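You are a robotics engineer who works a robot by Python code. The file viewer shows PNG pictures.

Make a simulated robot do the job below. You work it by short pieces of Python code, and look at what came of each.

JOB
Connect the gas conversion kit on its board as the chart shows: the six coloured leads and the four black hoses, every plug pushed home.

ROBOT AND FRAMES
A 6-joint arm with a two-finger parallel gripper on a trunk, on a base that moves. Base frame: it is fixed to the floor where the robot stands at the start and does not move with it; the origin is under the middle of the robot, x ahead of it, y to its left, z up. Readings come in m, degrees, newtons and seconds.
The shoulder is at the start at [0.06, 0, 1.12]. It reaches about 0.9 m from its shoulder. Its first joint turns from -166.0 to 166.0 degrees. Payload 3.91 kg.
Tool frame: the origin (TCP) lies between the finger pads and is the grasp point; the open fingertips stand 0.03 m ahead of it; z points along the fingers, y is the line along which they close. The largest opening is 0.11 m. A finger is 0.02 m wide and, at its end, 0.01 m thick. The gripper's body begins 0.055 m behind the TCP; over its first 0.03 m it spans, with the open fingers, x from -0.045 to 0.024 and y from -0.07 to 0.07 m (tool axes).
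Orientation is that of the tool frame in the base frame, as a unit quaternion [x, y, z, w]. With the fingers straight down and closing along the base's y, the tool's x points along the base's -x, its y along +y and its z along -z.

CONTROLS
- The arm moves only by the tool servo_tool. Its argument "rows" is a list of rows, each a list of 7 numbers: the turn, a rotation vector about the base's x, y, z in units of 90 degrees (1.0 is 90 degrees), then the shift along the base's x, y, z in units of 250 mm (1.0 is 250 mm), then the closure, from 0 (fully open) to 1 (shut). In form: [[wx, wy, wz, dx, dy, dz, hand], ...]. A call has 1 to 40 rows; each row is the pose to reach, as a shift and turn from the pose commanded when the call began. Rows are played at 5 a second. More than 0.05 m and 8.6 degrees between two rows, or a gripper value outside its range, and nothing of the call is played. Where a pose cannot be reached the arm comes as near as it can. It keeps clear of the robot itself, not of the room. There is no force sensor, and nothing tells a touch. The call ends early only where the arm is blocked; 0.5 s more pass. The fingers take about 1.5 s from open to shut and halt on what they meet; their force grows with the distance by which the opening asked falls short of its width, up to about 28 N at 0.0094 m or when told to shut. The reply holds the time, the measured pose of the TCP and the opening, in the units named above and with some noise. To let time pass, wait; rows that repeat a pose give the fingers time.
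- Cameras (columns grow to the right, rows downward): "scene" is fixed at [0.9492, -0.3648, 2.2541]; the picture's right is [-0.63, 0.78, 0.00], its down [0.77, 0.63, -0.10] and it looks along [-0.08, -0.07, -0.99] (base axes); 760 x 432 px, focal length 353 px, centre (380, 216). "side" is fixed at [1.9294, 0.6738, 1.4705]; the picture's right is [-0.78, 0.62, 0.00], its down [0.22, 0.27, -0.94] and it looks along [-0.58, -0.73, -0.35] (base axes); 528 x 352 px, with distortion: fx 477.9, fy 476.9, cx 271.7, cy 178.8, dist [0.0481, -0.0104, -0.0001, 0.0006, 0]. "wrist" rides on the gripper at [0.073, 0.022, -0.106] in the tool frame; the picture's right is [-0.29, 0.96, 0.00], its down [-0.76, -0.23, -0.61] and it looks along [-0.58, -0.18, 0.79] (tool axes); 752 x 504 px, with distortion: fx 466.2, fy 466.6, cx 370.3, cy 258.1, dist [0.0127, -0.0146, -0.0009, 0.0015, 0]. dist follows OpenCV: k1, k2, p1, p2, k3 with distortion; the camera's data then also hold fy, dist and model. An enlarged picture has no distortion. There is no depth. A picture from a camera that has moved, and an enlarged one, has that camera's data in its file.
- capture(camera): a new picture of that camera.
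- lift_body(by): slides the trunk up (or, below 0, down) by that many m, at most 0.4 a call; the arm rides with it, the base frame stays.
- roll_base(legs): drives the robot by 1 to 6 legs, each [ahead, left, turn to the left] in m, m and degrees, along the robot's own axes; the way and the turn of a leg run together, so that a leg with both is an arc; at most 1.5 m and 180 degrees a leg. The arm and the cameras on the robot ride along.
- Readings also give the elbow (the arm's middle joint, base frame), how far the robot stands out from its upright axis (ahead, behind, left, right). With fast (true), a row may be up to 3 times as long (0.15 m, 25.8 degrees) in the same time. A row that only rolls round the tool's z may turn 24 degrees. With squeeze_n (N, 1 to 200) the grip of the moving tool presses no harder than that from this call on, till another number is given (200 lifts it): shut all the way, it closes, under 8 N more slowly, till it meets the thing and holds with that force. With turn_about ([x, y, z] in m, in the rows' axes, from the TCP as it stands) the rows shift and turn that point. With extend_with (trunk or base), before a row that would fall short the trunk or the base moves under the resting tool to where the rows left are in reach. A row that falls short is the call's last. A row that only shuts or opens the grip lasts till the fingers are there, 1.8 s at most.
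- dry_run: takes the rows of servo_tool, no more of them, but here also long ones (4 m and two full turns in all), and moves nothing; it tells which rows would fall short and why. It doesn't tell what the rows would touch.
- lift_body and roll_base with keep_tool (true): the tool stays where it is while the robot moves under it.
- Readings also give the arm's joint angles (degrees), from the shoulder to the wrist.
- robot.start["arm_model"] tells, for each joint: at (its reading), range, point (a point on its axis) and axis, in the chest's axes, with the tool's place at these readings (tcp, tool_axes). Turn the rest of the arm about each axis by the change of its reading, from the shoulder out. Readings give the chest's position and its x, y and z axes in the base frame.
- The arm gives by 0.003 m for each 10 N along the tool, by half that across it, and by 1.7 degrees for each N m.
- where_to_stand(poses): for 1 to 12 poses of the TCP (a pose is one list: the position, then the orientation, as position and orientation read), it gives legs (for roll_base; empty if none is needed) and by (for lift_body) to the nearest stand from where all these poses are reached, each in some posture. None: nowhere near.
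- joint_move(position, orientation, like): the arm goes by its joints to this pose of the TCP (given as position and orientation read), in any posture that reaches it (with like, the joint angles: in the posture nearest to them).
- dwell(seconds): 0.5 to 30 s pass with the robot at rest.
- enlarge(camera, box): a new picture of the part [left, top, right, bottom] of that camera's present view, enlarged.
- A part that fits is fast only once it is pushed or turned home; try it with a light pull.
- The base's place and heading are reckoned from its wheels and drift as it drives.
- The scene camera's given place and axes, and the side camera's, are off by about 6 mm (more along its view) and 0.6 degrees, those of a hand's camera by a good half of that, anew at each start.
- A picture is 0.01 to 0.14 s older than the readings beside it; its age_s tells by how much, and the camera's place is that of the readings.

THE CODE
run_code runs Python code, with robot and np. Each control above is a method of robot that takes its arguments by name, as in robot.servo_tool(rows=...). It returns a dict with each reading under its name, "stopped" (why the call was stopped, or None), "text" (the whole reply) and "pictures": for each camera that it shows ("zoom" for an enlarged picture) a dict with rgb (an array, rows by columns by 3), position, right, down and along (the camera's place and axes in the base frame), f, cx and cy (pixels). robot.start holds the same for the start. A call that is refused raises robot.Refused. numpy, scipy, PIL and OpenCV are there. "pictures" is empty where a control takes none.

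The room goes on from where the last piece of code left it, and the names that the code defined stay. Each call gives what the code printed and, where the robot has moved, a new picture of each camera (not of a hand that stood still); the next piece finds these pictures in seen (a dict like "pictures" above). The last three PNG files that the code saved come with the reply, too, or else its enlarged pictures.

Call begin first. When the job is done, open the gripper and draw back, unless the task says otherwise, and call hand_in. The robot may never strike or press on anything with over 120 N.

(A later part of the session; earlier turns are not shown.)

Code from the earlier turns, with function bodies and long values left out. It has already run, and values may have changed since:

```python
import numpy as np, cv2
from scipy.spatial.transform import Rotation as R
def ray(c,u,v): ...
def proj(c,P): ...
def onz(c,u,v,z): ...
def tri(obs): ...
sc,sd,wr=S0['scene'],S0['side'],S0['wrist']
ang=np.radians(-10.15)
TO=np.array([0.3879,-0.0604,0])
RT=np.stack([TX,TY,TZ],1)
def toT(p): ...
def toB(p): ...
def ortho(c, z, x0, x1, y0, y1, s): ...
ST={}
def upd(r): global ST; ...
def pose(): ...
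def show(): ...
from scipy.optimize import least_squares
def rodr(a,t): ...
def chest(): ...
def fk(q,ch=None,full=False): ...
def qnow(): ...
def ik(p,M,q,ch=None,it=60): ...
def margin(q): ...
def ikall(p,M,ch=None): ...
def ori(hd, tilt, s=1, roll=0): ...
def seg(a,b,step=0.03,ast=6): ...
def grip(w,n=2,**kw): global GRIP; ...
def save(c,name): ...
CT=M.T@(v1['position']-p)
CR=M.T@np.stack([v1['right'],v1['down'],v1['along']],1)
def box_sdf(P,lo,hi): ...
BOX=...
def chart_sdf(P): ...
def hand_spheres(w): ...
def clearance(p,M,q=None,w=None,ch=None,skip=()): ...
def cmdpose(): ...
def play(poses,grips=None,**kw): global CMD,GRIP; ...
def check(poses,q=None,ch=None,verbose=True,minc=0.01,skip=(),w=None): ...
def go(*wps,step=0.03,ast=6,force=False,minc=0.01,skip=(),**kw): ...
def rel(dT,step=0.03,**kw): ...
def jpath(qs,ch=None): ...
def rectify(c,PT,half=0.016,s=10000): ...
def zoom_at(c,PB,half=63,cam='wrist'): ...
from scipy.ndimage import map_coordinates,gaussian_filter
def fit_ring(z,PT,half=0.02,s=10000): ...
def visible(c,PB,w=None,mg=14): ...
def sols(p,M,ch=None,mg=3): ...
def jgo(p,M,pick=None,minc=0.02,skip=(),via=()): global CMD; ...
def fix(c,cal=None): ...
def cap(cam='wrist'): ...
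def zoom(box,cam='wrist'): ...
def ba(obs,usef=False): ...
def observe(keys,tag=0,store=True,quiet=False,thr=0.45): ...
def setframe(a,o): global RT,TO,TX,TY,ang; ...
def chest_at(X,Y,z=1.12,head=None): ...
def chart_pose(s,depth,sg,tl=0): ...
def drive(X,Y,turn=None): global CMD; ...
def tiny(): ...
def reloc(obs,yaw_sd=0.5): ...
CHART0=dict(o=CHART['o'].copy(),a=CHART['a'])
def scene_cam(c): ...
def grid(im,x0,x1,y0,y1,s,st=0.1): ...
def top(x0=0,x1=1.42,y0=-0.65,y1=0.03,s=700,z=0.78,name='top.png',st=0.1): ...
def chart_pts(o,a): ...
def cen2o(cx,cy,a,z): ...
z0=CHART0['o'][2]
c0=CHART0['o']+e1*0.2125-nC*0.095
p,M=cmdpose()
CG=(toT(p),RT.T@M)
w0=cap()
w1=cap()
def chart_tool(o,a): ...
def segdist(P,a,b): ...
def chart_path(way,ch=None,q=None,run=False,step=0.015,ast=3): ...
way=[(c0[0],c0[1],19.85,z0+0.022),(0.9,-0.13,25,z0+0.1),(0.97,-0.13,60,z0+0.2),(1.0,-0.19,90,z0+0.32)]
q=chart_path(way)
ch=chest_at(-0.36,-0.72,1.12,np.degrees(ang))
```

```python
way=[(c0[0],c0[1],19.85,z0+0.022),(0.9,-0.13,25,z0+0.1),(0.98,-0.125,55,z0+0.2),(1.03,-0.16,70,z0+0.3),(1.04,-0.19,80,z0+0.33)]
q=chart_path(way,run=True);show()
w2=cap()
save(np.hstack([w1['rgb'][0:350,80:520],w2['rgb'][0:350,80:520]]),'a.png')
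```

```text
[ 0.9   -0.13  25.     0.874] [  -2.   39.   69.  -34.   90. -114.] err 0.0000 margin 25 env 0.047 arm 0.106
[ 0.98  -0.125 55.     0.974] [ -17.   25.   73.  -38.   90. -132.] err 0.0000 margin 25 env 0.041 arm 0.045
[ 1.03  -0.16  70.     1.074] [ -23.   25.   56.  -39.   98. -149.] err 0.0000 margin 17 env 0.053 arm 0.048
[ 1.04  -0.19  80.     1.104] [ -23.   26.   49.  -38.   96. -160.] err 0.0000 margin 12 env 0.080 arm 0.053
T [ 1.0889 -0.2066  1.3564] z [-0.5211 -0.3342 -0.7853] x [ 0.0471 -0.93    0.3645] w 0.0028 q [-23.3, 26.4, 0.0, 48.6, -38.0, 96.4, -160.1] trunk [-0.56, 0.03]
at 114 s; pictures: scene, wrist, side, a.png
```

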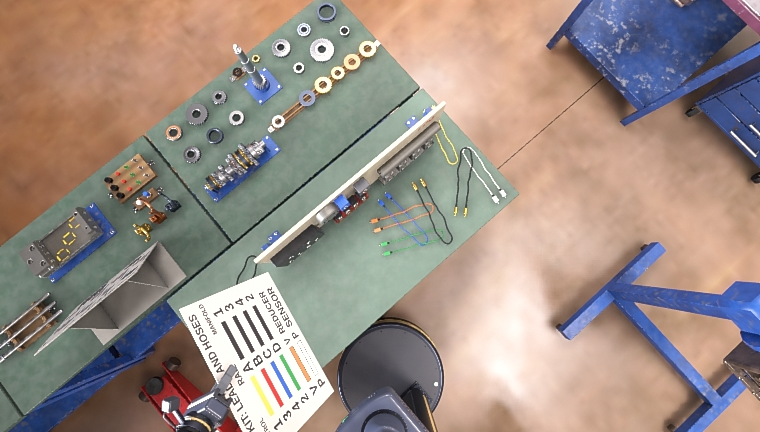

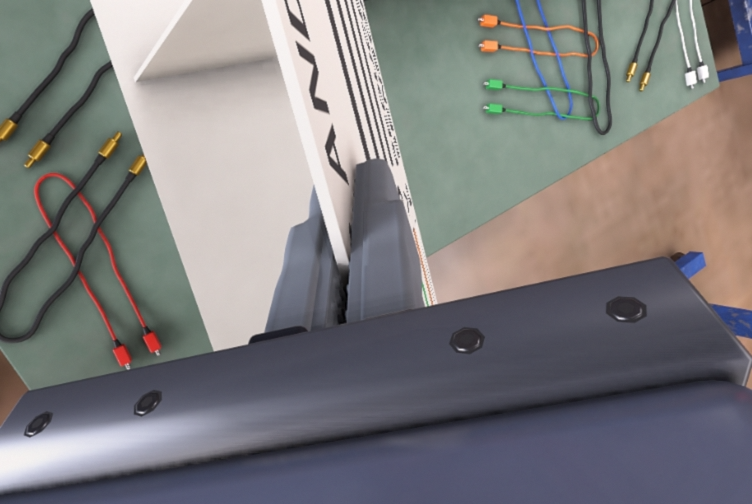

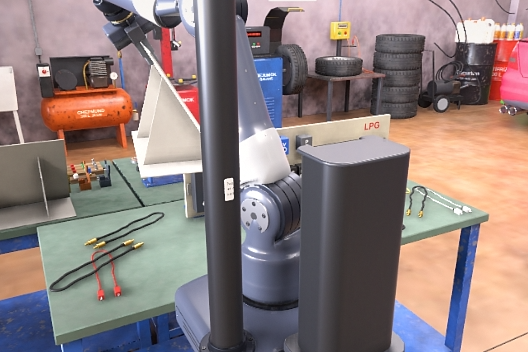

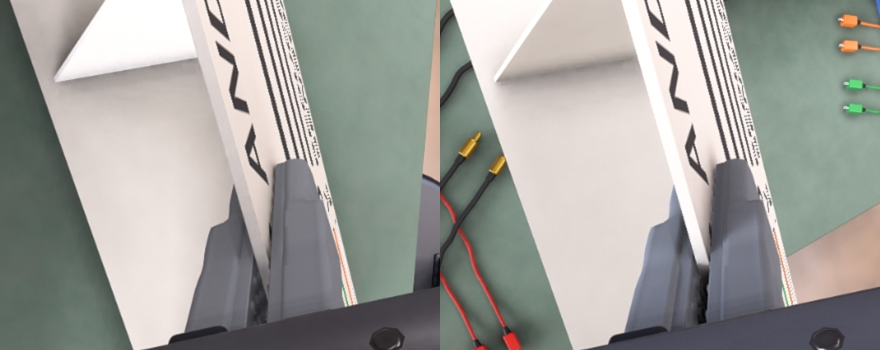

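```python
drive(0.6,0.41)
drive(-0.43,0.40)
upd(robot.roll_base(legs=[[0,0,45.]]));CMD=None
show();tiny()
```

```text
robot at T [0.5908 0.4127 0.    ] -89.25521687793568
robot at T [-0.4431  0.4102  0.    ] -89.65521687793569
T [0.0137 0.0765 1.3565] z [-0.1286 -0.6062 -0.7848] x [ 0.6959 -0.619   0.3641] w 0.0028 q [-23.3, 26.5, 0.0, 48.3, -38.0, 96.5, -160.1] trunk [-0.56, 0.03]
at 124 s; pictures: scene, wrist, side, t.png
```

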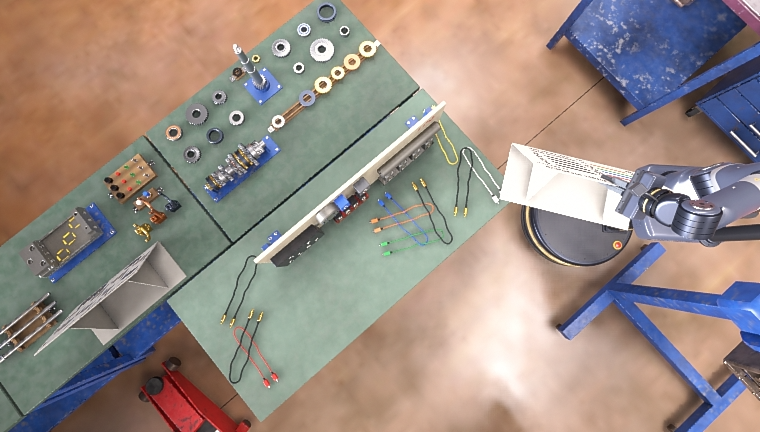

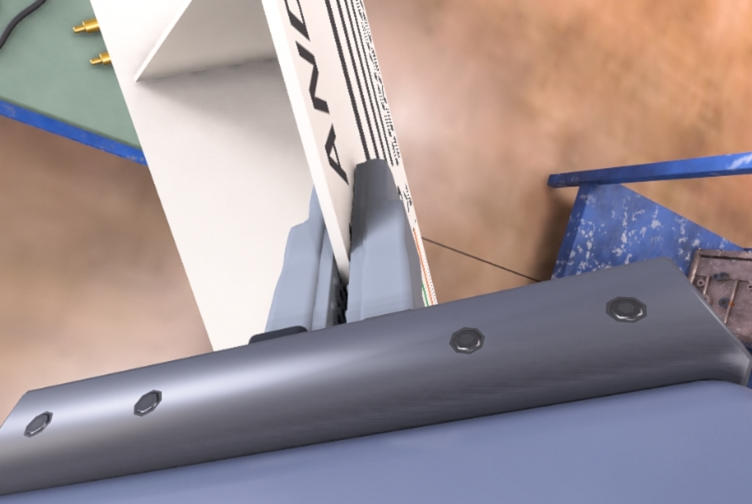

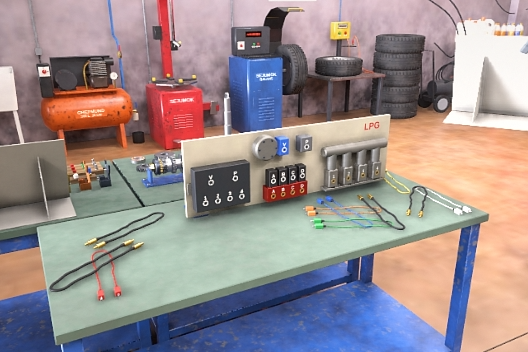

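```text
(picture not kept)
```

```python
sideL=zoom([184,140,300,216],'side');sideR=zoom([276,120,392,196],'side');save(np.hstack([sideL['rgb'],sideR['rgb']]),'a.png')
sceneRef=[zoom(b,'scene') for b in([360,160,490,270],[400,80,530,210],[200,240,330,400],[255,180,385,280])]
drive(-0.43,-0.1)
upd(robot.roll_base(legs=[[0,0,45.]]))
drive(-0.43,-0.68);show()
```

```text
robot at T [-0.4258 -0.1126  0.    ] -43.95521687793569
robot at T [-0.4288 -0.7045  0.    ] 3.4447831220643135
T [ 0.1267 -0.5927  1.3573] z [ 0.3614 -0.5035 -0.7847] x [0.926  0.0958 0.3651] w 0.0028 q [-23.3, 26.5, 0.0, 48.3, -38.0, 96.5, -160.1] trunk [-0.56, 0.03]
at 133 s; pictures: scene, wrist, side, a.png
```

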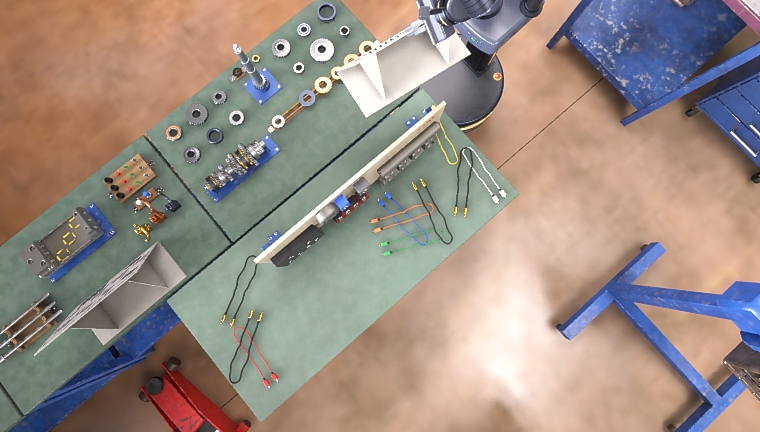

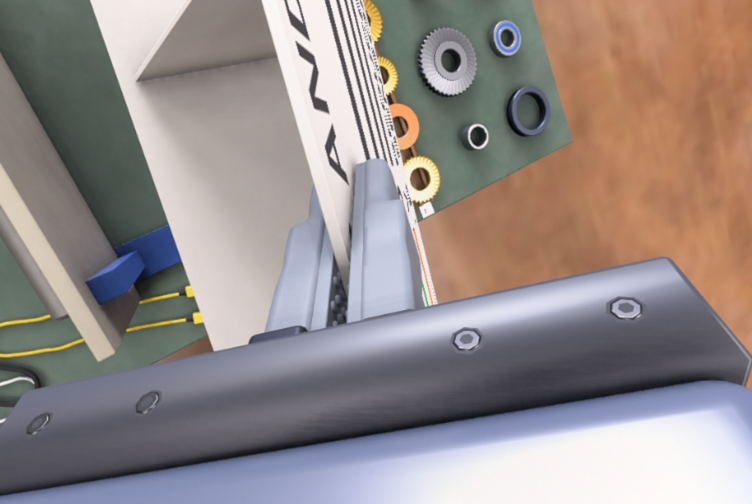

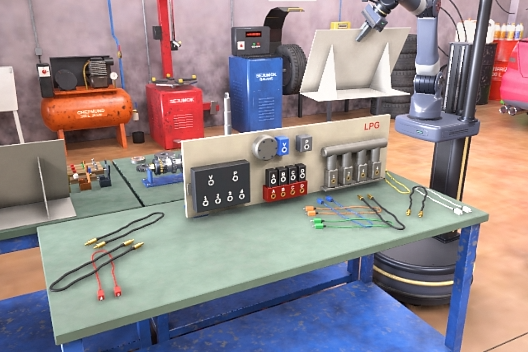

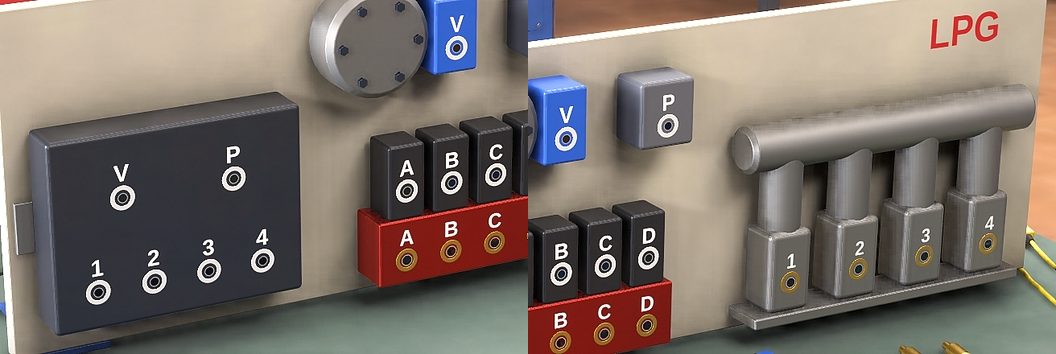

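```python
c=cap();scb=scene_cam(sc);wrb=scene_cam(fix(wr))
A=np.array([toT(onz(c,447,61,0.785)),toT(onz(c,475,136,0.785)),toT(onz(c,506,38,0.785)),toT(onz(c,186,291,0.779)),toT(onz(c,193,318,0.779)),toT(onz(c,99,360,1.048))])
B=np.array([toT(onz(scb,322,49,0.785)),toT(onz(scb,344,31,0.785)),toT(onz(scb,304,30,0.785)),toT(onz(wrb,291,224,0.779)),toT(onz(wrb,291,199,0.779)),toT(onz(wrb,343,231,1.048))])
print(A,B,A-B,sep='\n')
def align(A,B):
    # A: measured in present frame, B: known board coordinates
    a,b=A[:,:2]-A[:,:2].mean(0),B[:,:2]-B[:,:2].mean(0)
    th=np.arctan2((b[:,0]*a[:,1]-b[:,1]*a[:,0]).sum(),(a*b).sum());cB=toB([*A[:,:2].mean(0),0])
    setframe(ang+th,TO);setframe(ang,cB-RT@[*B[:,:2].mean(0),0]);print('turn',np.degrees(th))
PB=toB(A);align(A,B);print((toT(PB)-B)*1000);print(toT(ST['chest position']));show()
def chart_now():
    p,M=cmdpose();Rz=RT.T@M@CG[1].T;a=CHART0['a']+np.degrees(np.arctan2(Rz[1,0],Rz[0,0]))
    Rz=R.from_euler('z',a-CHART0['a'],degrees=True).as_matrix();o=toT(p)-Rz@(CG[0]-CHART0['o'])
    d=o-cen2o(0,0,a,0);return (d[0],d[1],a,d[2])
print(chart_now());tiny()
```

```text
[[ 0.2208 -1.039   0.785 ]
 [ 0.0892 -1.0459  0.785 ]
 [ 0.2226 -1.1679  0.785 ]
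 [ 0.053  -0.5142  0.779 ]
 [ 0.0137 -0.506   0.779 ]
 [ 0.0689 -0.4444  1.048 ]]
[[ 0.2217 -1.0438  0.785 ]
 [ 0.0936 -1.0452  0.785 ]
 [ 0.2253 -1.1647  0.785 ]
 [ 0.0806 -0.5116  0.779 ]
 [ 0.0413 -0.5032  0.779 ]
 [-0.0781 -0.4031  1.048 ]]
[[-0.0009  0.0048 -0.    ]
 [-0.0044 -0.0007  0.    ]
 [-0.0027 -0.0032 -0.    ]
 [-0.0276 -0.0026  0.    ]
 [-0.0277 -0.0028  0.    ]
 [ 0.147  -0.0414  0.    ]]
turn -3.3196935247047374
[[ -0.4109  19.2394  -0.    ]
 [ -3.254    6.0937   0.    ]
 [  5.2285  11.5548  -0.    ]
 [-57.1943   1.1841   0.    ]
 [-57.6717  -1.2851   0.    ]
 [113.3025 -36.7868   0.    ]]
[-0.4439 -0.7276  1.1201]
T [ 0.1015 -0.5845  1.3573] z [ 0.39   -0.4818 -0.7847] x [0.9189 0.1493 0.3651] w 0.0028 q [-23.3, 26.5, 0.0, 48.3, -38.0, 96.5, -160.1] trunk [-0.56, 0.03]
(np.float64(0.08827657645614231), np.float64(-0.6358447322575038), np.float64(176.0821691067572), np.float64(1.1048938385021958))
at 133 s; pictures: t.png
```

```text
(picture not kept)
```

```python
idx=[0,1,2,5];B2=B[idx].copy();B2[3]=[0.08,-0.443,1.048]
align(toT(PB[idx]),B2);print((toT(PB[idx])-B2)*1000);print(toT(ST['chest position']));print(chart_now())
drive(-0.37,-0.74)
w=chart_now();print(w)
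way=[w,(0.2,-0.745,178,z0+0.3),(0.25,-0.75,180,z0+0.12),(0.25,-0.75,180,z0+0.03)]
q=chart_path(way,run=True);show()
top(-0.2,0.7,-1.05,-0.4,800,0.8)
```

```text
turn 4.048453588442869
[[ 2.4031  4.0692 -0.    ]
 [-1.1411  0.2076  0.    ]
 [-1.057  -3.9454 -0.    ]
 [-0.205  -0.3314  0.    ]]
[-0.4185 -0.6965  1.1201]
(np.float64(0.11886714422825087), np.float64(-0.642591840392881), np.float64(172.03371551831432), np.float64(1.1048938385021958))
robot at T [-0.3618 -0.7424  0.    ] 2.8160230583261843
(np.float64(0.17189195999441145), np.float64(-0.6857550065529847), np.float64(172.03371551831432), np.float64(1.1030938385021958))
[  0.2    -0.745 178.      1.074] [ -15.   24.   58.  -35.   83. -168.] err 0.0000 margin 4 env 0.144 arm 0.057
[  0.25   -0.75  180.      0.894] [ -13.   35.   72.  -40.   60. -155.] err 0.0000 margin 5 env 0.151 arm 0.082
[  0.25   -0.75  180.      0.804] [ -13.   42.   78.  -46.   50. -144.] err 0.0000 margin 19 env 0.106 arm 0.122
T [ 0.26   -0.698   1.0565] z [ 0.4179 -0.4561 -0.7857] x [0.9085 0.2046 0.3644] w 0.0028 q [-12.7, 41.9, 0.0, 77.9, -45.4, 50.5, -144.2] trunk [-0.56, 0.03]
at 140 s; pictures: scene, wrist, side, top.png
```

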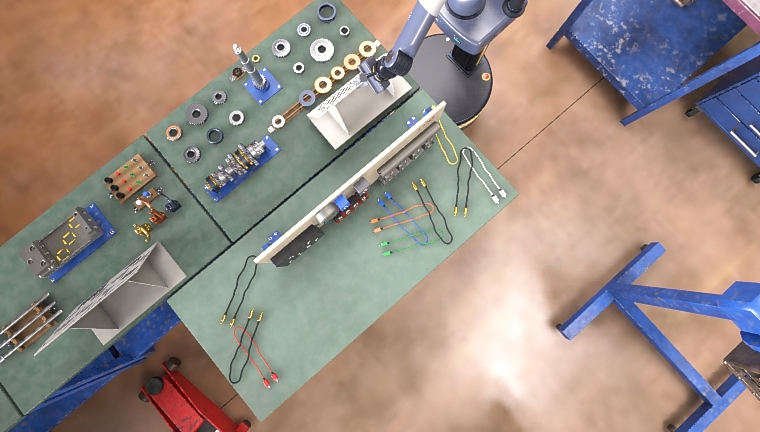

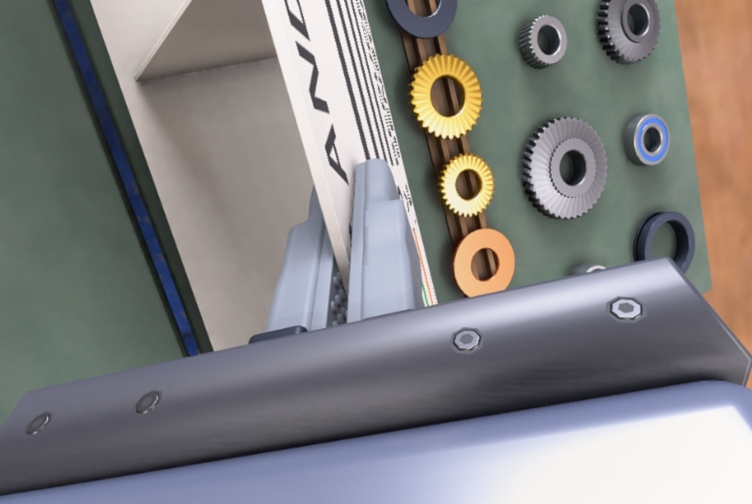

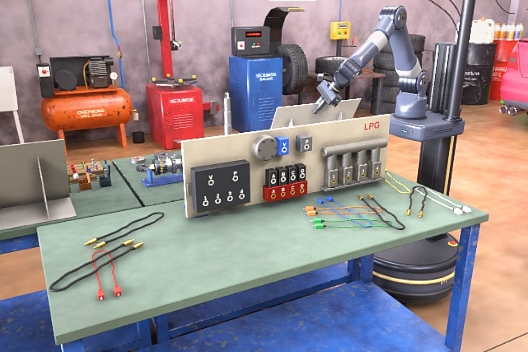

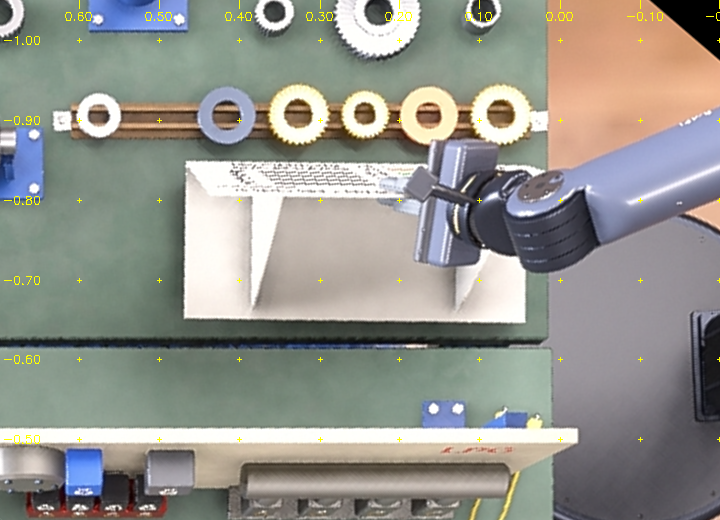

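```python
q=chart_path([(0.25,-0.75,180,z0+0.03),(0.25,-0.75,180,z0+0.004)],run=True,step=0.005);show()
for dz in(0.002,0.0,-0.0015):
    play([chart_tool(cen2o(0.25,-0.75,180,z0+dz),180)]*2);print(dz,(pose()[0]-CMD[0])*1000)
wpark=cap()
print(grip(0.03));show();PARK=(toT(CMD[0]),RT.T@CMD[1])
wpark2=cap()
p,M=cmdpose();go((p-0.085*M[:,2],M),step=0.015)
wpark3=cap()
CHART=dict(o=cen2o(0.25,-0.75,180,z0),a=180);show();tiny()
```

```text
[  0.25   -0.75  180.      0.778] [ -13.   44.   79.  -48.   48. -141.] err 0.0000 margin 28 env 0.104 arm 0.122
T [ 0.2588 -0.6982  1.0316] z [ 0.4178 -0.4545 -0.7867] x [0.9085 0.2043 0.3645] w 0.0028 q [-12.8, 44.1, 0.0, 79.1, -47.5, 48.1, -140.8] trunk [-0.56, 0.03]
0.002 [ 1.1515 -0.1919 -0.2143]
0.0 [0.6515 0.1081 1.8857]
-0.0015 [-0.6485 -0.6919 -0.0143]
0.0301
T [ 0.2593 -0.6982  1.0247] z [ 0.4229 -0.4555 -0.7834] x [0.9062 0.2114 0.3662] w 0.0301 q [-12.8, 44.6, 0.0, 79.5, -48.4, 47.4, -140.0] trunk [-0.56, 0.03]
T [ 0.2247 -0.6597  1.0934] z [ 0.4211 -0.4543 -0.785 ] x [0.907  0.2107 0.3646] w 0.0301 q [-18.3, 35.8, 0.0, 81.3, -44.1, 55.8, -142.4] trunk [-0.56, 0.03]
at 146 s; pictures: scene, wrist, side, t.png
```

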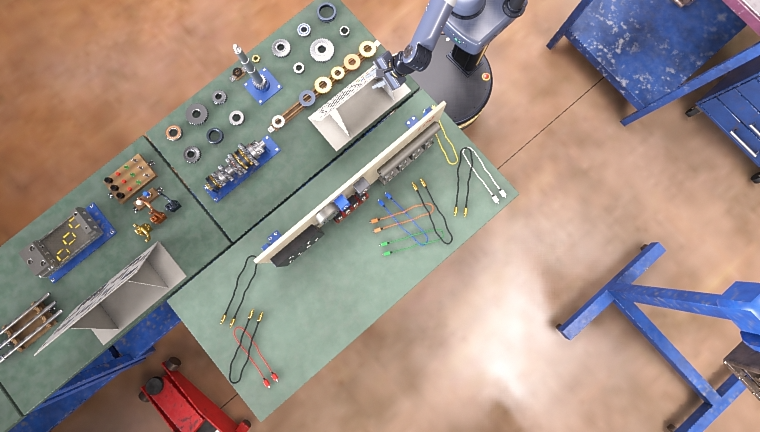

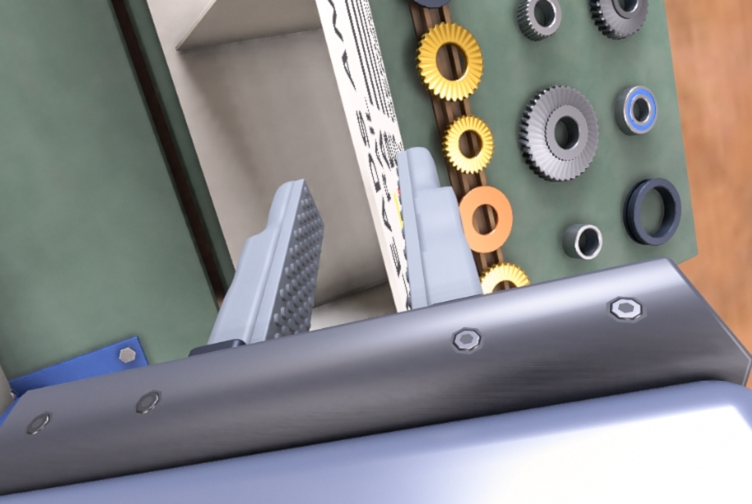

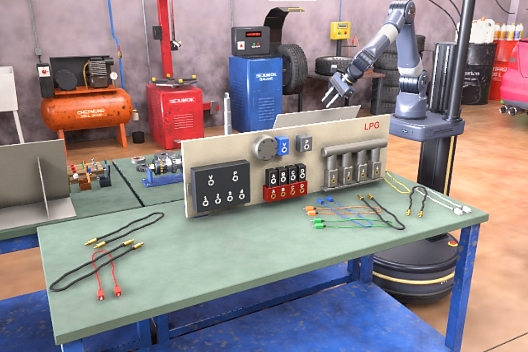

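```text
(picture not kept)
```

```python
rel([-0.05,0.08,0.08])
FZ={}
tiles=[]
for w in(0.02,0.06,0.105):
    grip(w);c=cap();p,M=pose();row=[]
    for sy in(-1,1):
        z=zoom_at(c,p+M@[0,sy*ST['width']/2,0.024]);FZ[(w,sy)]=(z,p,M,ST['width'])
        im=z['rgb'].copy()
        for x in(-0.01,0.01):
            u,v=proj(z,p+M@[x,sy*ST['width']/2,0.03])[0];cv2.circle(im,(int(u),int(v)),2,(0,255,0),-1)
        row.append(im[:,126:626])
    tiles.append(row)
save(np.hstack([t[0] for t in tiles]),'a.png');save(np.hstack([t[1] for t in tiles]),'b.png')
print([v[3] for v in FZ.values()])
```

```text
[0.0199, 0.0199, 0.06, 0.06, 0.1053, 0.1053]
at 151 s; pictures: scene, wrist, side, a.png, b.png
```

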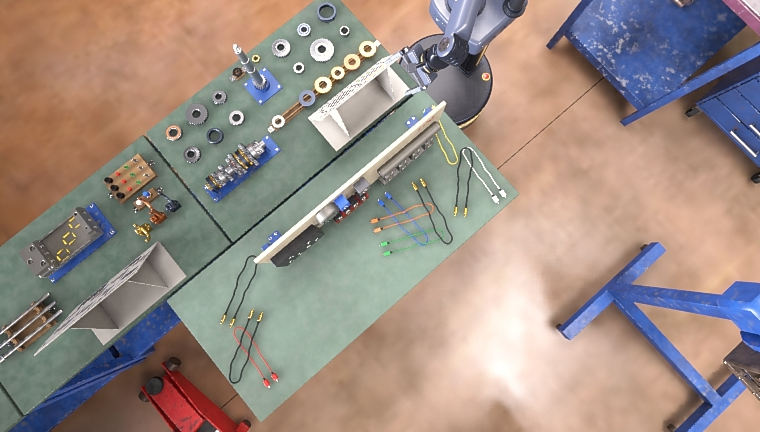

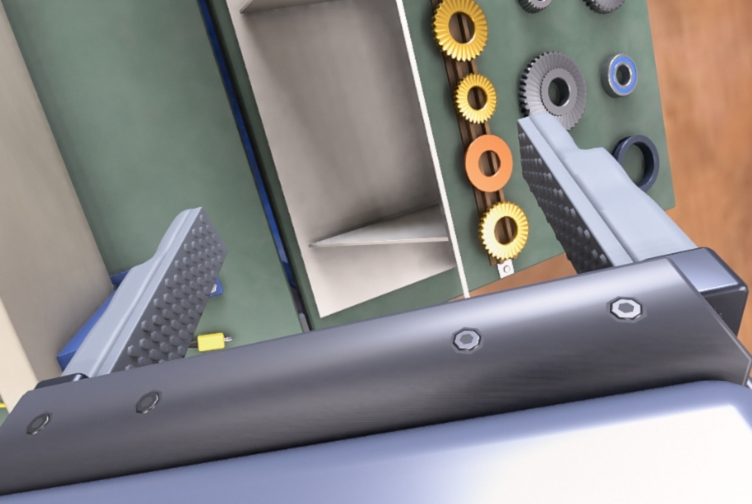

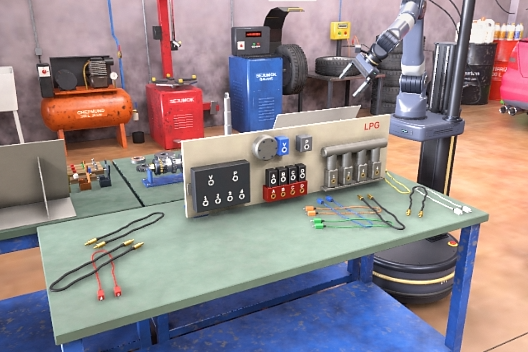

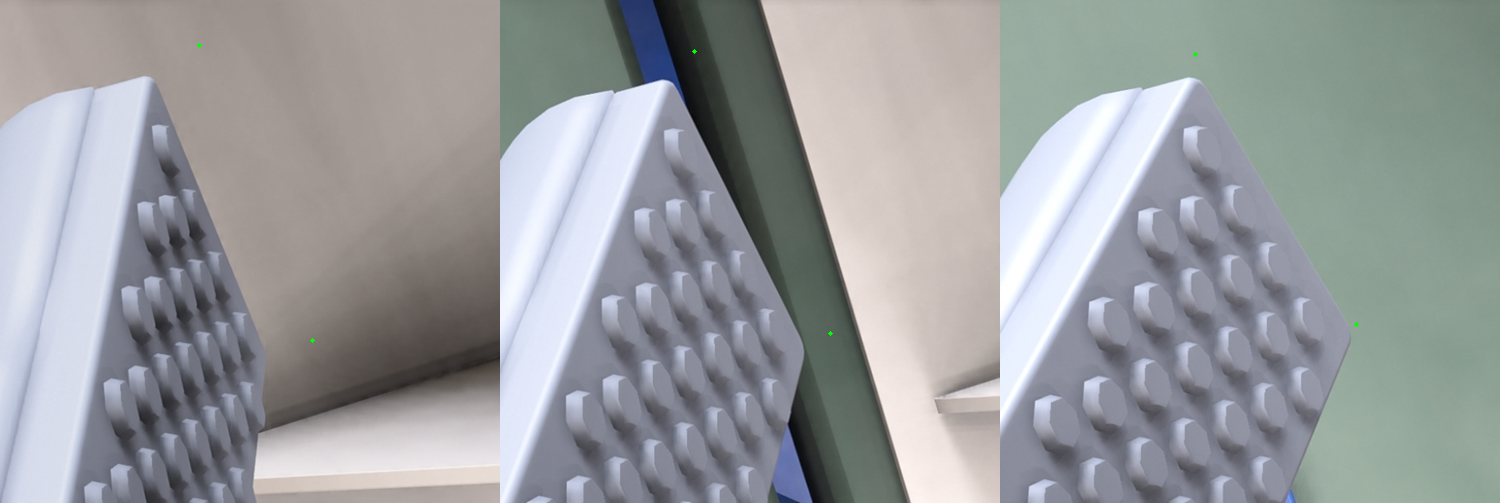

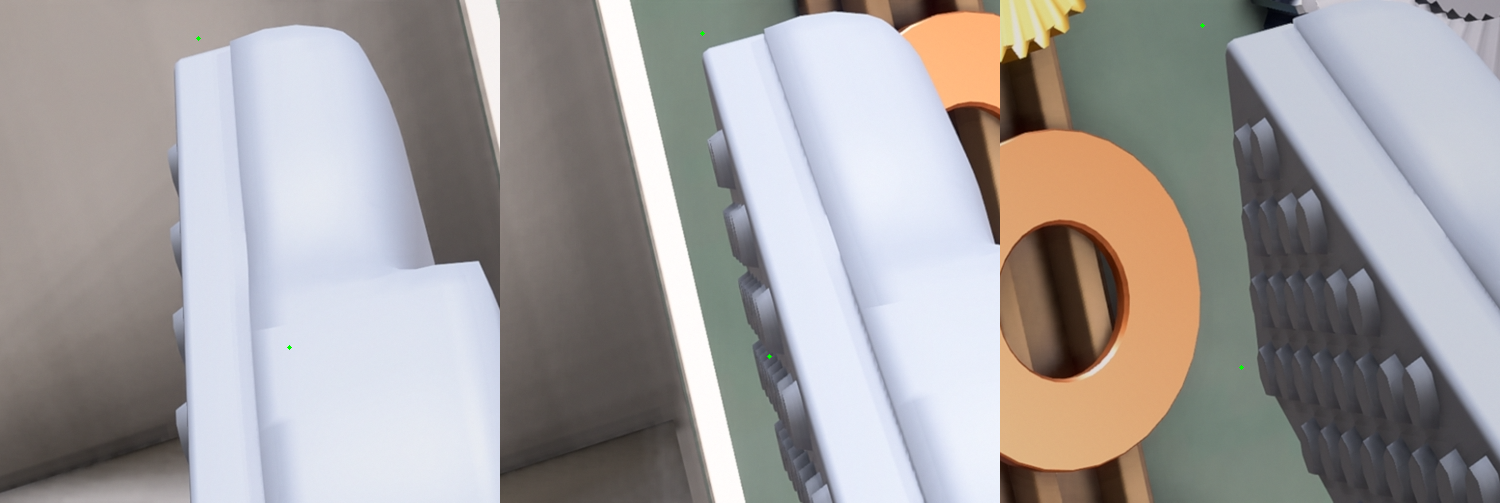

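```python
def on_tool_plane(c,p,M,u,v,axis,val):
    o,d=ray(c,u,v);o=M.T@(o-p);d=M.T@d;return o+d*(val-o[axis])/d[axis]
pix={(0.02,-1):[(151,74),(267,356)],(0.06,-1):[(169,77),(306,349)],(0.105,-1):[(197,75),(353,337)],(0.02,1):[(175,60)],(0.06,1):[(202,50)],(0.105,1):[(226,41),(263,385)]}
for k,l in pix.items():
    z,p,M,w=FZ[k];print(k,[on_tool_plane(z,p,M,u+126,v,2,0.03)*1000 for u,v in l],z['f'],z['cx'],z['cy'],z.get('fy'))
p,M=pose();c=cap()
print([on_tool_plane(c,p,M,u,v,2,0.03)*1000 for u,v in((200.5,207),(227,251),(518,119))])
for cc,pts in((w0,[(356,165)]),(wpark3,[(303,179),(324,225),(398,152)])):
    cR=np.stack([cc['raw'][k] for k in('right','down','along')],1);M_=cR@CR.T;p_=cc['raw']['position']-M_@CT
    print([on_tool_plane(cc,p_,M_,u,v,2,0.03)*1000 for u,v in pts])
tiny()
```

```text
(0.02, -1) [array([  9.0911, -13.0982,  30.    ]), array([-10.2642, -12.9105,  30.    ])] 2766.5 585.4 569.2 None
(0.06, -1) [array([  8.8791, -32.0657,  30.    ]), array([-10.663 , -31.8572,  30.    ])] 2781.8 938.8 484.4 None
(0.105, -1) [array([  8.7744, -53.2393,  30.    ]), array([-10.7844, -53.2533,  30.    ])] 2783.7 1327.2 382.9 None
(0.02, 1) [array([ 9.1754,  8.3963, 30.    ])] 2766.5 235.6 658.0 None
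(0.06, 1) [array([ 9.1114, 29.7941, 30.    ])] 2789.2 -105.3 753.3 None
(0.105, 1) [array([ 8.8618, 53.6899, 30.    ]), array([-11.392 ,  53.6592,  30.    ])] 2796.4 -524.3 867.2 None
[array([  8.7167, -53.892 ,  30.    ]), array([-10.9127, -53.8434,  30.    ]), array([ 8.9978, 53.9998, 30.    ])]
[array([ 9.3767,  0.6763, 30.    ])]
[array([  9.4776, -17.6992,  30.    ]), array([ -9.5481, -17.1481,  30.    ]), array([ 9.9268, 14.8601, 30.    ])]
at 151 s; pictures: t.png
```

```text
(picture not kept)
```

```python
GC=np.array([-0.0007,-0.002,0])
drive(-0.37,-0.2)
def orthoW(c,z,cx,cy,hw,hh,s,st=0.05):
    return grid(ortho(c,z,cx-hw,cx+hw,cy-hh,cy+hh,s),cx-hw,cx+hw,cy-hh,cy+hh,s,st)
M=ori(-60,0,-1);print([q.round(0) for q in ikall(toB([0.1,-0.25,1.0]),M)])
jgo(toB([0.08,-0.24,1.05]),M,pick=lambda q:q[4]>0);show()
o,ims=observe(['m1','m2','m3','m4','hD','hC','P'],30,store=False)
c=cap();save(orthoW(c,0.773,0.12,-0.33,0.17,0.2,1500),'a.png')
```

```text
robot at T [-0.3761 -0.178   0.    ] 2.3160230583261843
[array([13., 34., 95.,  0., 51., 50.]), array([  13.,   34.,   95., -180.,  -51., -130.])]
T [ 0.0784 -0.2411  1.0493] z [-0.0007 -0.0063 -1.    ] x [-0.4959  0.8684 -0.0051] w 0.1053 q [11.6, 25.8, 0.0, 96.8, -0.3, 57.4, 51.1] trunk [-0.56, 0.03]
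m3 [-2.9 -9.7] 1.022 0.94 | m4 [-5.5 -9.1] 1.018 0.91 |
at 162 s; pictures: scene, wrist, side, a.png
```

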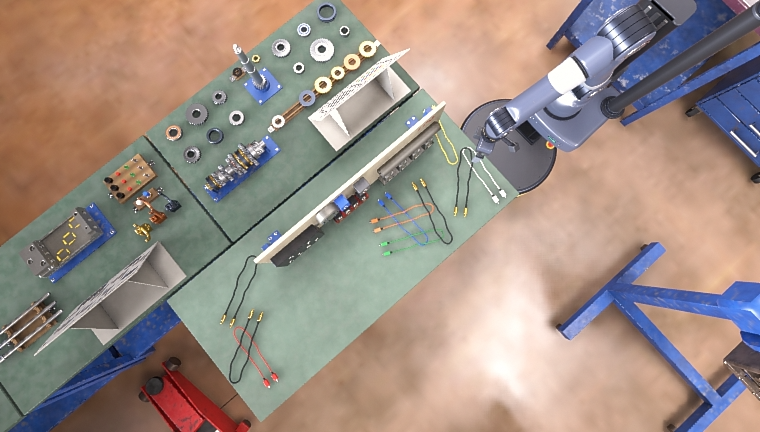

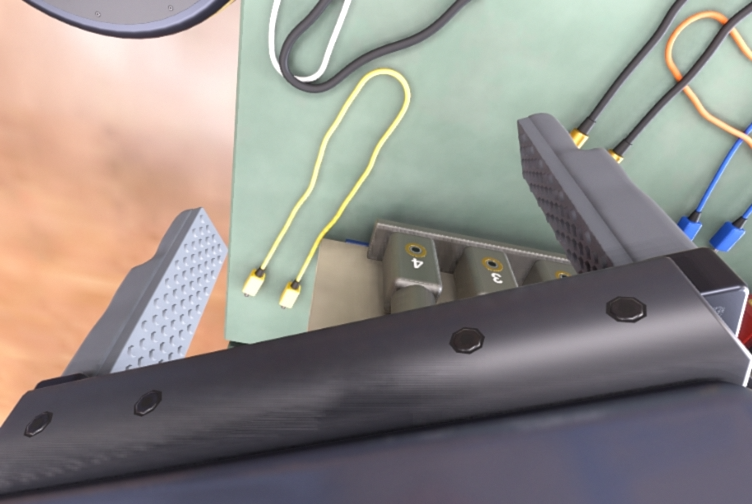

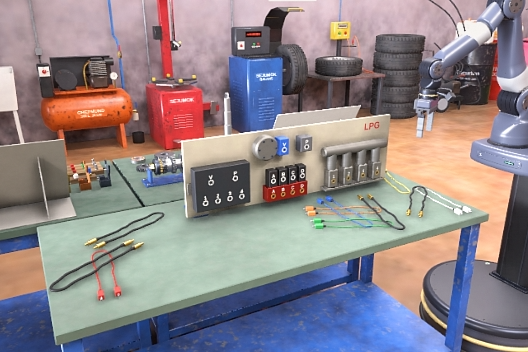

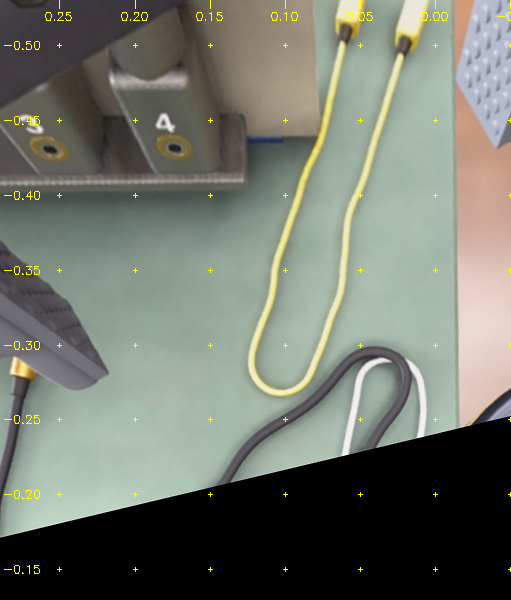

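```python
reloc(list(o.values()),yaw_sd=2)
go((toB([0.16,-0.22,1.0]),ori(-60,20,-1)))
o2,ims=observe(['m1','m2','m3','m4','hD','hC','eD'],30,store=False)
reloc(list(o.values())+list(o2.values()),yaw_sd=2)
WV=[]
PW=np.array([0.085,-0.06,0.779])
def look(P,M,dist=0.17,off=(0,-0.2)):
    # tool pose with orientation M so that board-frame point P is seen at the normalised image offset off
    d=CR@np.array([off[0],off[1],1.]);d/=np.linalg.norm(d)
    return toB(P)-M@(CT+d*dist),M
for M in(ori(90,40,1),ori(30,0,1),ori(0,15,-1),ori(150,10,1)):
    p,M=look(PW,M,0.22)
    try: jgo(p,M,pick=lambda q:q[4]>0)
    except RuntimeError as e: print(e);continue
    c=cap();z=zoom_at(c,toB(PW),half=80);WV.append(z);show()
save(np.vstack([np.hstack([z['rgb'] for z in WV[:2]]),np.hstack([z['rgb'] for z in (WV+WV)[2:4]])]),'a.png')
```

```text
reloc mm [-7.9112  6.5618] deg 0.37 rms 0.08 n 2
m1 [-1.1  0.3] 0.991 0.99 | m2 [0.  0.9] 0.990 0.99 | m3 [0.6 1.1] 0.988 1.00 | m4 [0.7 0.9] 0.990 1.00 | 
reloc mm [ 0.3841 -0.6049] deg -0.18 rms 0.41 n 6
T [ 0.0911 -0.1041  0.8616] z [-0.0001  0.6409 -0.7676] x [-0.0023  0.7676  0.6409] w 0.1053 q [9.9, 57.9, 0.0, 98.4, 58.6, 48.1, 32.2] trunk [-0.56, 0.03]
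T [ 0.1054 -0.0575  0.8703] z [-0.0012 -0.0026 -1.    ] x [ 0.8645  0.5026 -0.0023] w 0.1053 q [-14.6, 51.3, 0.0, 94.4, -0.1, 34.4, 166.7] trunk [-0.56, 0.03]
T [ 0.0421 -0.0549  0.863 ] z [ 0.2589  0.0008 -0.9659] x [-0.9659 -0.0011 -0.2589] w 0.1053 q [-21.2, 47.1, 0.0, 115.0, -55.7, 7.0, 78.0] trunk [-0.56, 0.03]
T [ 0.0851 -0.0537  0.8727] z [-0.1512  0.086  -0.9848] x [-0.8534  0.4914  0.1739] w 0.1053 q [-12.5, 52.0, 0.0, 93.1, 10.4, 42.5, 36.3] trunk [-0.56, 0.03]
at 175 s; pictures: scene, wrist, side, a.png
```

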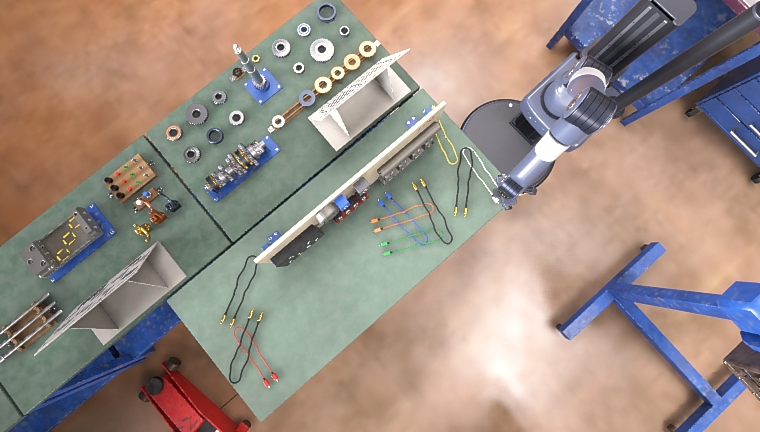

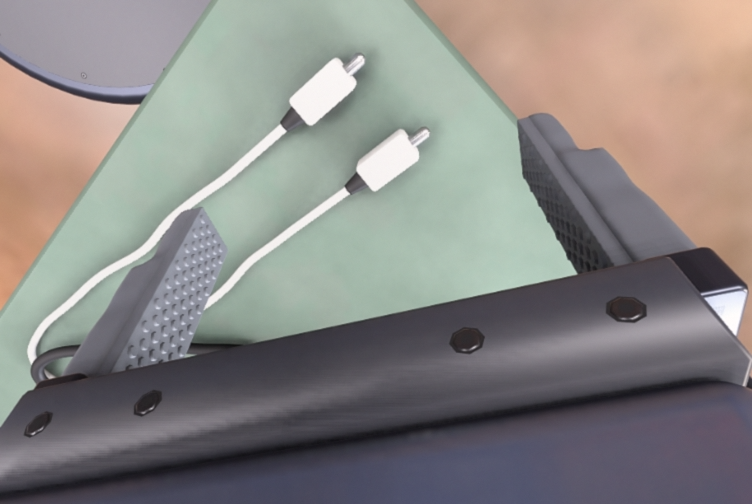

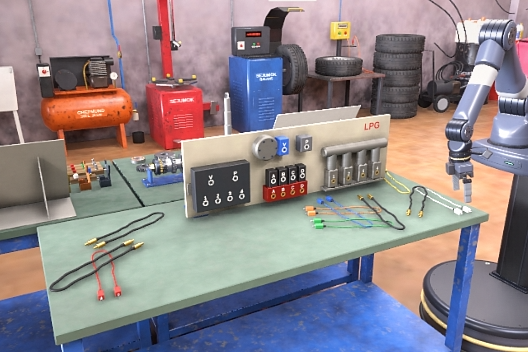

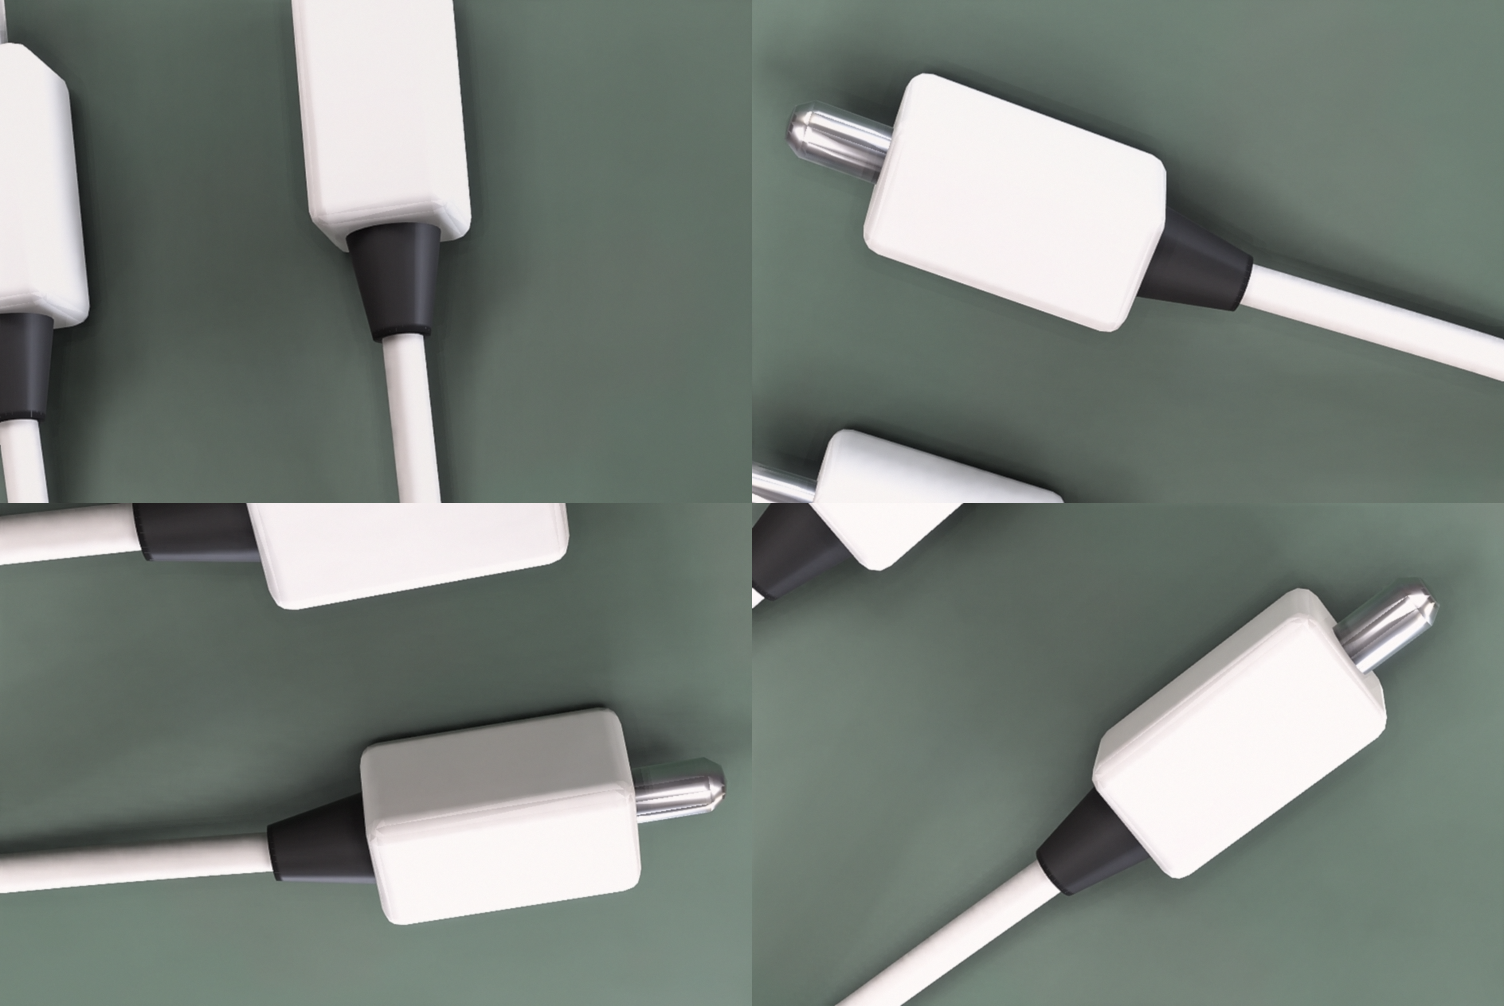

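```python
def circ(x,r,n=24):
    t=np.linspace(0,2*np.pi,n,endpoint=False);return np.c_[np.full(n,x),r*np.cos(t),r*np.sin(t)]
_g=np.array([[np.cos(a)*np.cos(b),np.sin(a)*np.cos(b),np.sin(b)] for a in np.radians([0,30,60,90]) for b in np.radians([0,30,60])]+[[0,0,1.]])
def prims(kind,D):
    if kind=='e':
        L,W,H,rr,pl,pr,cl,c0,c1=D
        body=np.vstack([(np.array([L/2-rr,W/2-rr,H/2-rr])+rr*_g)*[a,b,c] for a in(-1,1) for b in(-1,1) for c in(-1,1)])-[L/2,0,0]
    else:
        L,W,H,rr,pl,pr,cl,c0,c1=D
        body=np.vstack([circ(0,W/2-rr),circ(-rr,W/2),circ(-L+rr,W/2),circ(-L,W/2-rr)])
    pin=np.vstack([circ(0,pr),circ(pl-0.0018,pr),circ(pl,pr*0.5)])
    cone=np.vstack([circ(-L,c0),circ(-L-cl,c1)])
    return [body,pin,cone]
DIM=dict(e=np.array([0.024,0.016,0.016,0.0015,0.010,0.0027,0.011,0.0046,0.003]),h=np.array([0.022,0.014,0.014,0.001,0.012,0.0033,0.011,0.0048,0.0038]))
def pj(c,P):
    d=P-c['position'];Z=d@c['along'];return np.c_[c['cx']+c['f']*(d@c['right'])/Z,c['cy']+c['f']*(d@c['down'])/Z]
def silhouette(c,kind,D,p,M,mask=None,sp=7):
    PR=prims(kind,D);UV=[pj(c,p+P@M.T) for P in PR];H=[cv2.convexHull(u.astype(np.float32),returnPoints=False)[:,0] for u in UV]
    polys=[u[h].astype(np.float32) for u,h in zip(UV,H)];off=np.cumsum([0]+[len(P) for P in PR]);out=[]
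    hh,ww=c['rgb'].shape[:2]
    for k,(u,h) in enumerate(zip(UV,H)):
        cen=u[h].mean(0);acc=0
        for i,j in zip(h,np.roll(h,-1)):
            e=u[j]-u[i];l=np.linalg.norm(e)
            if l<1e-6: continue
            n=np.array([e[1],-e[0]])/l
            if n@(u[i]-cen)<0:n=-n
            while acc<l:
                t=acc/l;acc+=sp;x=u[i]+t*e
                if not(4<x[0]<ww-5 and 4<x[1]<hh-5):continue
                if mask is not None and mask[int(x[1]),int(x[0])]:continue
                if any(cv2.pointPolygonTest(polys[m],(float(x[0]),float(x[1])),True)>-3 for m in range(3) if m!=k):continue
                if k==2 and PR[2][i][0]==PR[2][j][0]: continue
                out.append((off[k]+i,off[k]+j,t,x[0],x[1],n[0],n[1],k))
            acc-=l
    return np.array(out).reshape(-1,8)
def prep(c):
    if 'F' not in c: c['F']=[gaussian_filter(np.sqrt(c['rgb'][...,k].astype(np.float32))*16,1.0) for k in range(3)]
    return c['F']
def profiles(c,S,rng,st=0.5):
    F=prep(c);ds=np.arange(-rng-1,rng+1.01,st);x=S[:,3:5];n=S[:,5:7];t=np.c_[-n[:,1],n[:,0]];V=0
    for o in(-2,0,2):
        X=(x+o*t)[:,None,:]+ds[None,:,None]*n[:,None,:]
        V=V+np.stack([map_coordinates(f,[X[...,1],X[...,0]],order=1,mode='nearest') for f in F],-1)/3
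    k=int(round(1/st));return ds[k:-k],np.linalg.norm(V[:,2*k:]-V[:,:-2*k],axis=-1)/2
def edges(c,S,rng):
    ds,G=profiles(c,S,rng);W=np.minimum(G,25+0.2*G)*np.exp(-0.5*(ds/(rng*0.8))**2);j=W.argmax(1);ii=np.arange(len(j))
    for _ in range(4):
        j=np.where(G[ii,np.minimum(j+1,len(ds)-1)]>G[ii,j],j+1,j);j=np.where(G[ii,np.maximum(j-1,0)]>G[ii,j],j-1,j)
    g=G[ii,j];ok=(j>0)&(j<len(ds)-1)&(g>2.0);jj=np.clip(j,1,len(ds)-2)
    a,b,cc=G[ii,jj-1],G[ii,jj],G[ii,jj+1];d=ds[jj]+0.5*np.clip(0.5*(a-cc)/(a-2*b+cc-1e-9),-1,1)
    return d,np.where(ok,np.clip(g/12,0.2,1),0)
def spts(S,kind,D):
    V=np.vstack(prims(kind,D));return V[S[:,0].astype(int)]*(1-S[:,2:3])+V[S[:,1].astype(int)]*S[:,2:3]
def draw(c,kind,D,p,M,mask=None,im=None,col=(0,255,255)):
    im=c['rgb'].copy() if im is None else im
    for s in silhouette(c,kind,D,p,M,mask,sp=6): cv2.circle(im,(int(s[3]*16),int(s[4]*16)),18,col,-1,cv2.LINE_AA,4)
    return im
def Rz(a): return R.from_euler('z',a,degrees=True).as_matrix()
# rough start from hand-picked pin tips and cone ends
tip,e=tri([(WV[1],36,127),(WV[2],724,285),(WV[3],678,88)]);end,e2=tri([(WV[0],402,333),(WV[1],494,283),(WV[2],270,350),(WV[3],302,366)])
print(toT(tip),e,toT(end),e2,np.linalg.norm(tip-end))
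ax=(tip-end)/np.linalg.norm(tip-end);yaw=np.degrees(np.arctan2(ax[1],ax[0]))
def multifit(views,kind,p0,yaw,free,rngs=(14,10,6,4,3)):
    D0=DIM[kind].copy();x=np.zeros(4+len(free)+2*len(views))
    def un(x,i):
        D=D0.copy();D[free]+=x[4:4+len(free)]*1e-3;o=x[4+len(free)+2*i:][:2]*1e-3
        if kind=='h':D[2]=D[1]
        return D,p0+x[:3]*1e-3+o[0]*views[i]['right']+o[1]*views[i]['down'],Rz(yaw+x[3])
    for rng in rngs:
        E=[]
        for i,c in enumerate(views):
            D,p,M=un(x,i);S=silhouette(c,kind,D,p,M);d,w=edges(c,S,rng);E.append((S,S[:,3:5]+d[:,None]*S[:,5:7],w))
        def res(x):
            out=[]
            for i,c in enumerate(views):
                D,p,M=un(x,i);S,T,w=E[i];out.append(((pj(c,p+spts(S,kind,D)@M.T)-T)*S[:,5:7]).sum(1)*w)
            return np.r_[np.concatenate(out),x[4+len(free):]*1.0,x[4:4+len(free)]*0.3]
        o=least_squares(res,x,loss='soft_l1',f_scale=0.7);x=o.x
    print('D',un(x,0)[0]*1000,'p',toT(p0+x[:3]*1e-3),'offs',x[4+len(free):],'med',np.median(np.abs(o.fun)))
    return un(x,0)[0],[draw(c,kind,*un(x,i)) for i,c in enumerate(views)]
De,ims=multifit(WV,'e',tip-0.010*ax,yaw,list(range(9)),(20,14,10,6,4,3,3))
save(np.vstack([np.hstack(ims[:2]),np.hstack(ims[2:4])]),'a.png')
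```

```text
[ 0.0934 -0.0269  0.7871] [0.0009, 0.0005, 0.0006] [ 0.0872 -0.0714  0.7866] [0.0008, 0.0009, 0.0008, 0.0006] 0.04487811049413387
D [26.0196 14.1062 13.9393  2.0694  8.6845  1.9722 10.8058  4.6127  2.5972] p [ 0.092  -0.037   0.7866] offs [-0.6064 -1.6465 -1.7495 -1.2421  0.7065 -0.0294  0.3245 -0.6376] med 0.13518672276147534
at 175 s; pictures: a.png
```

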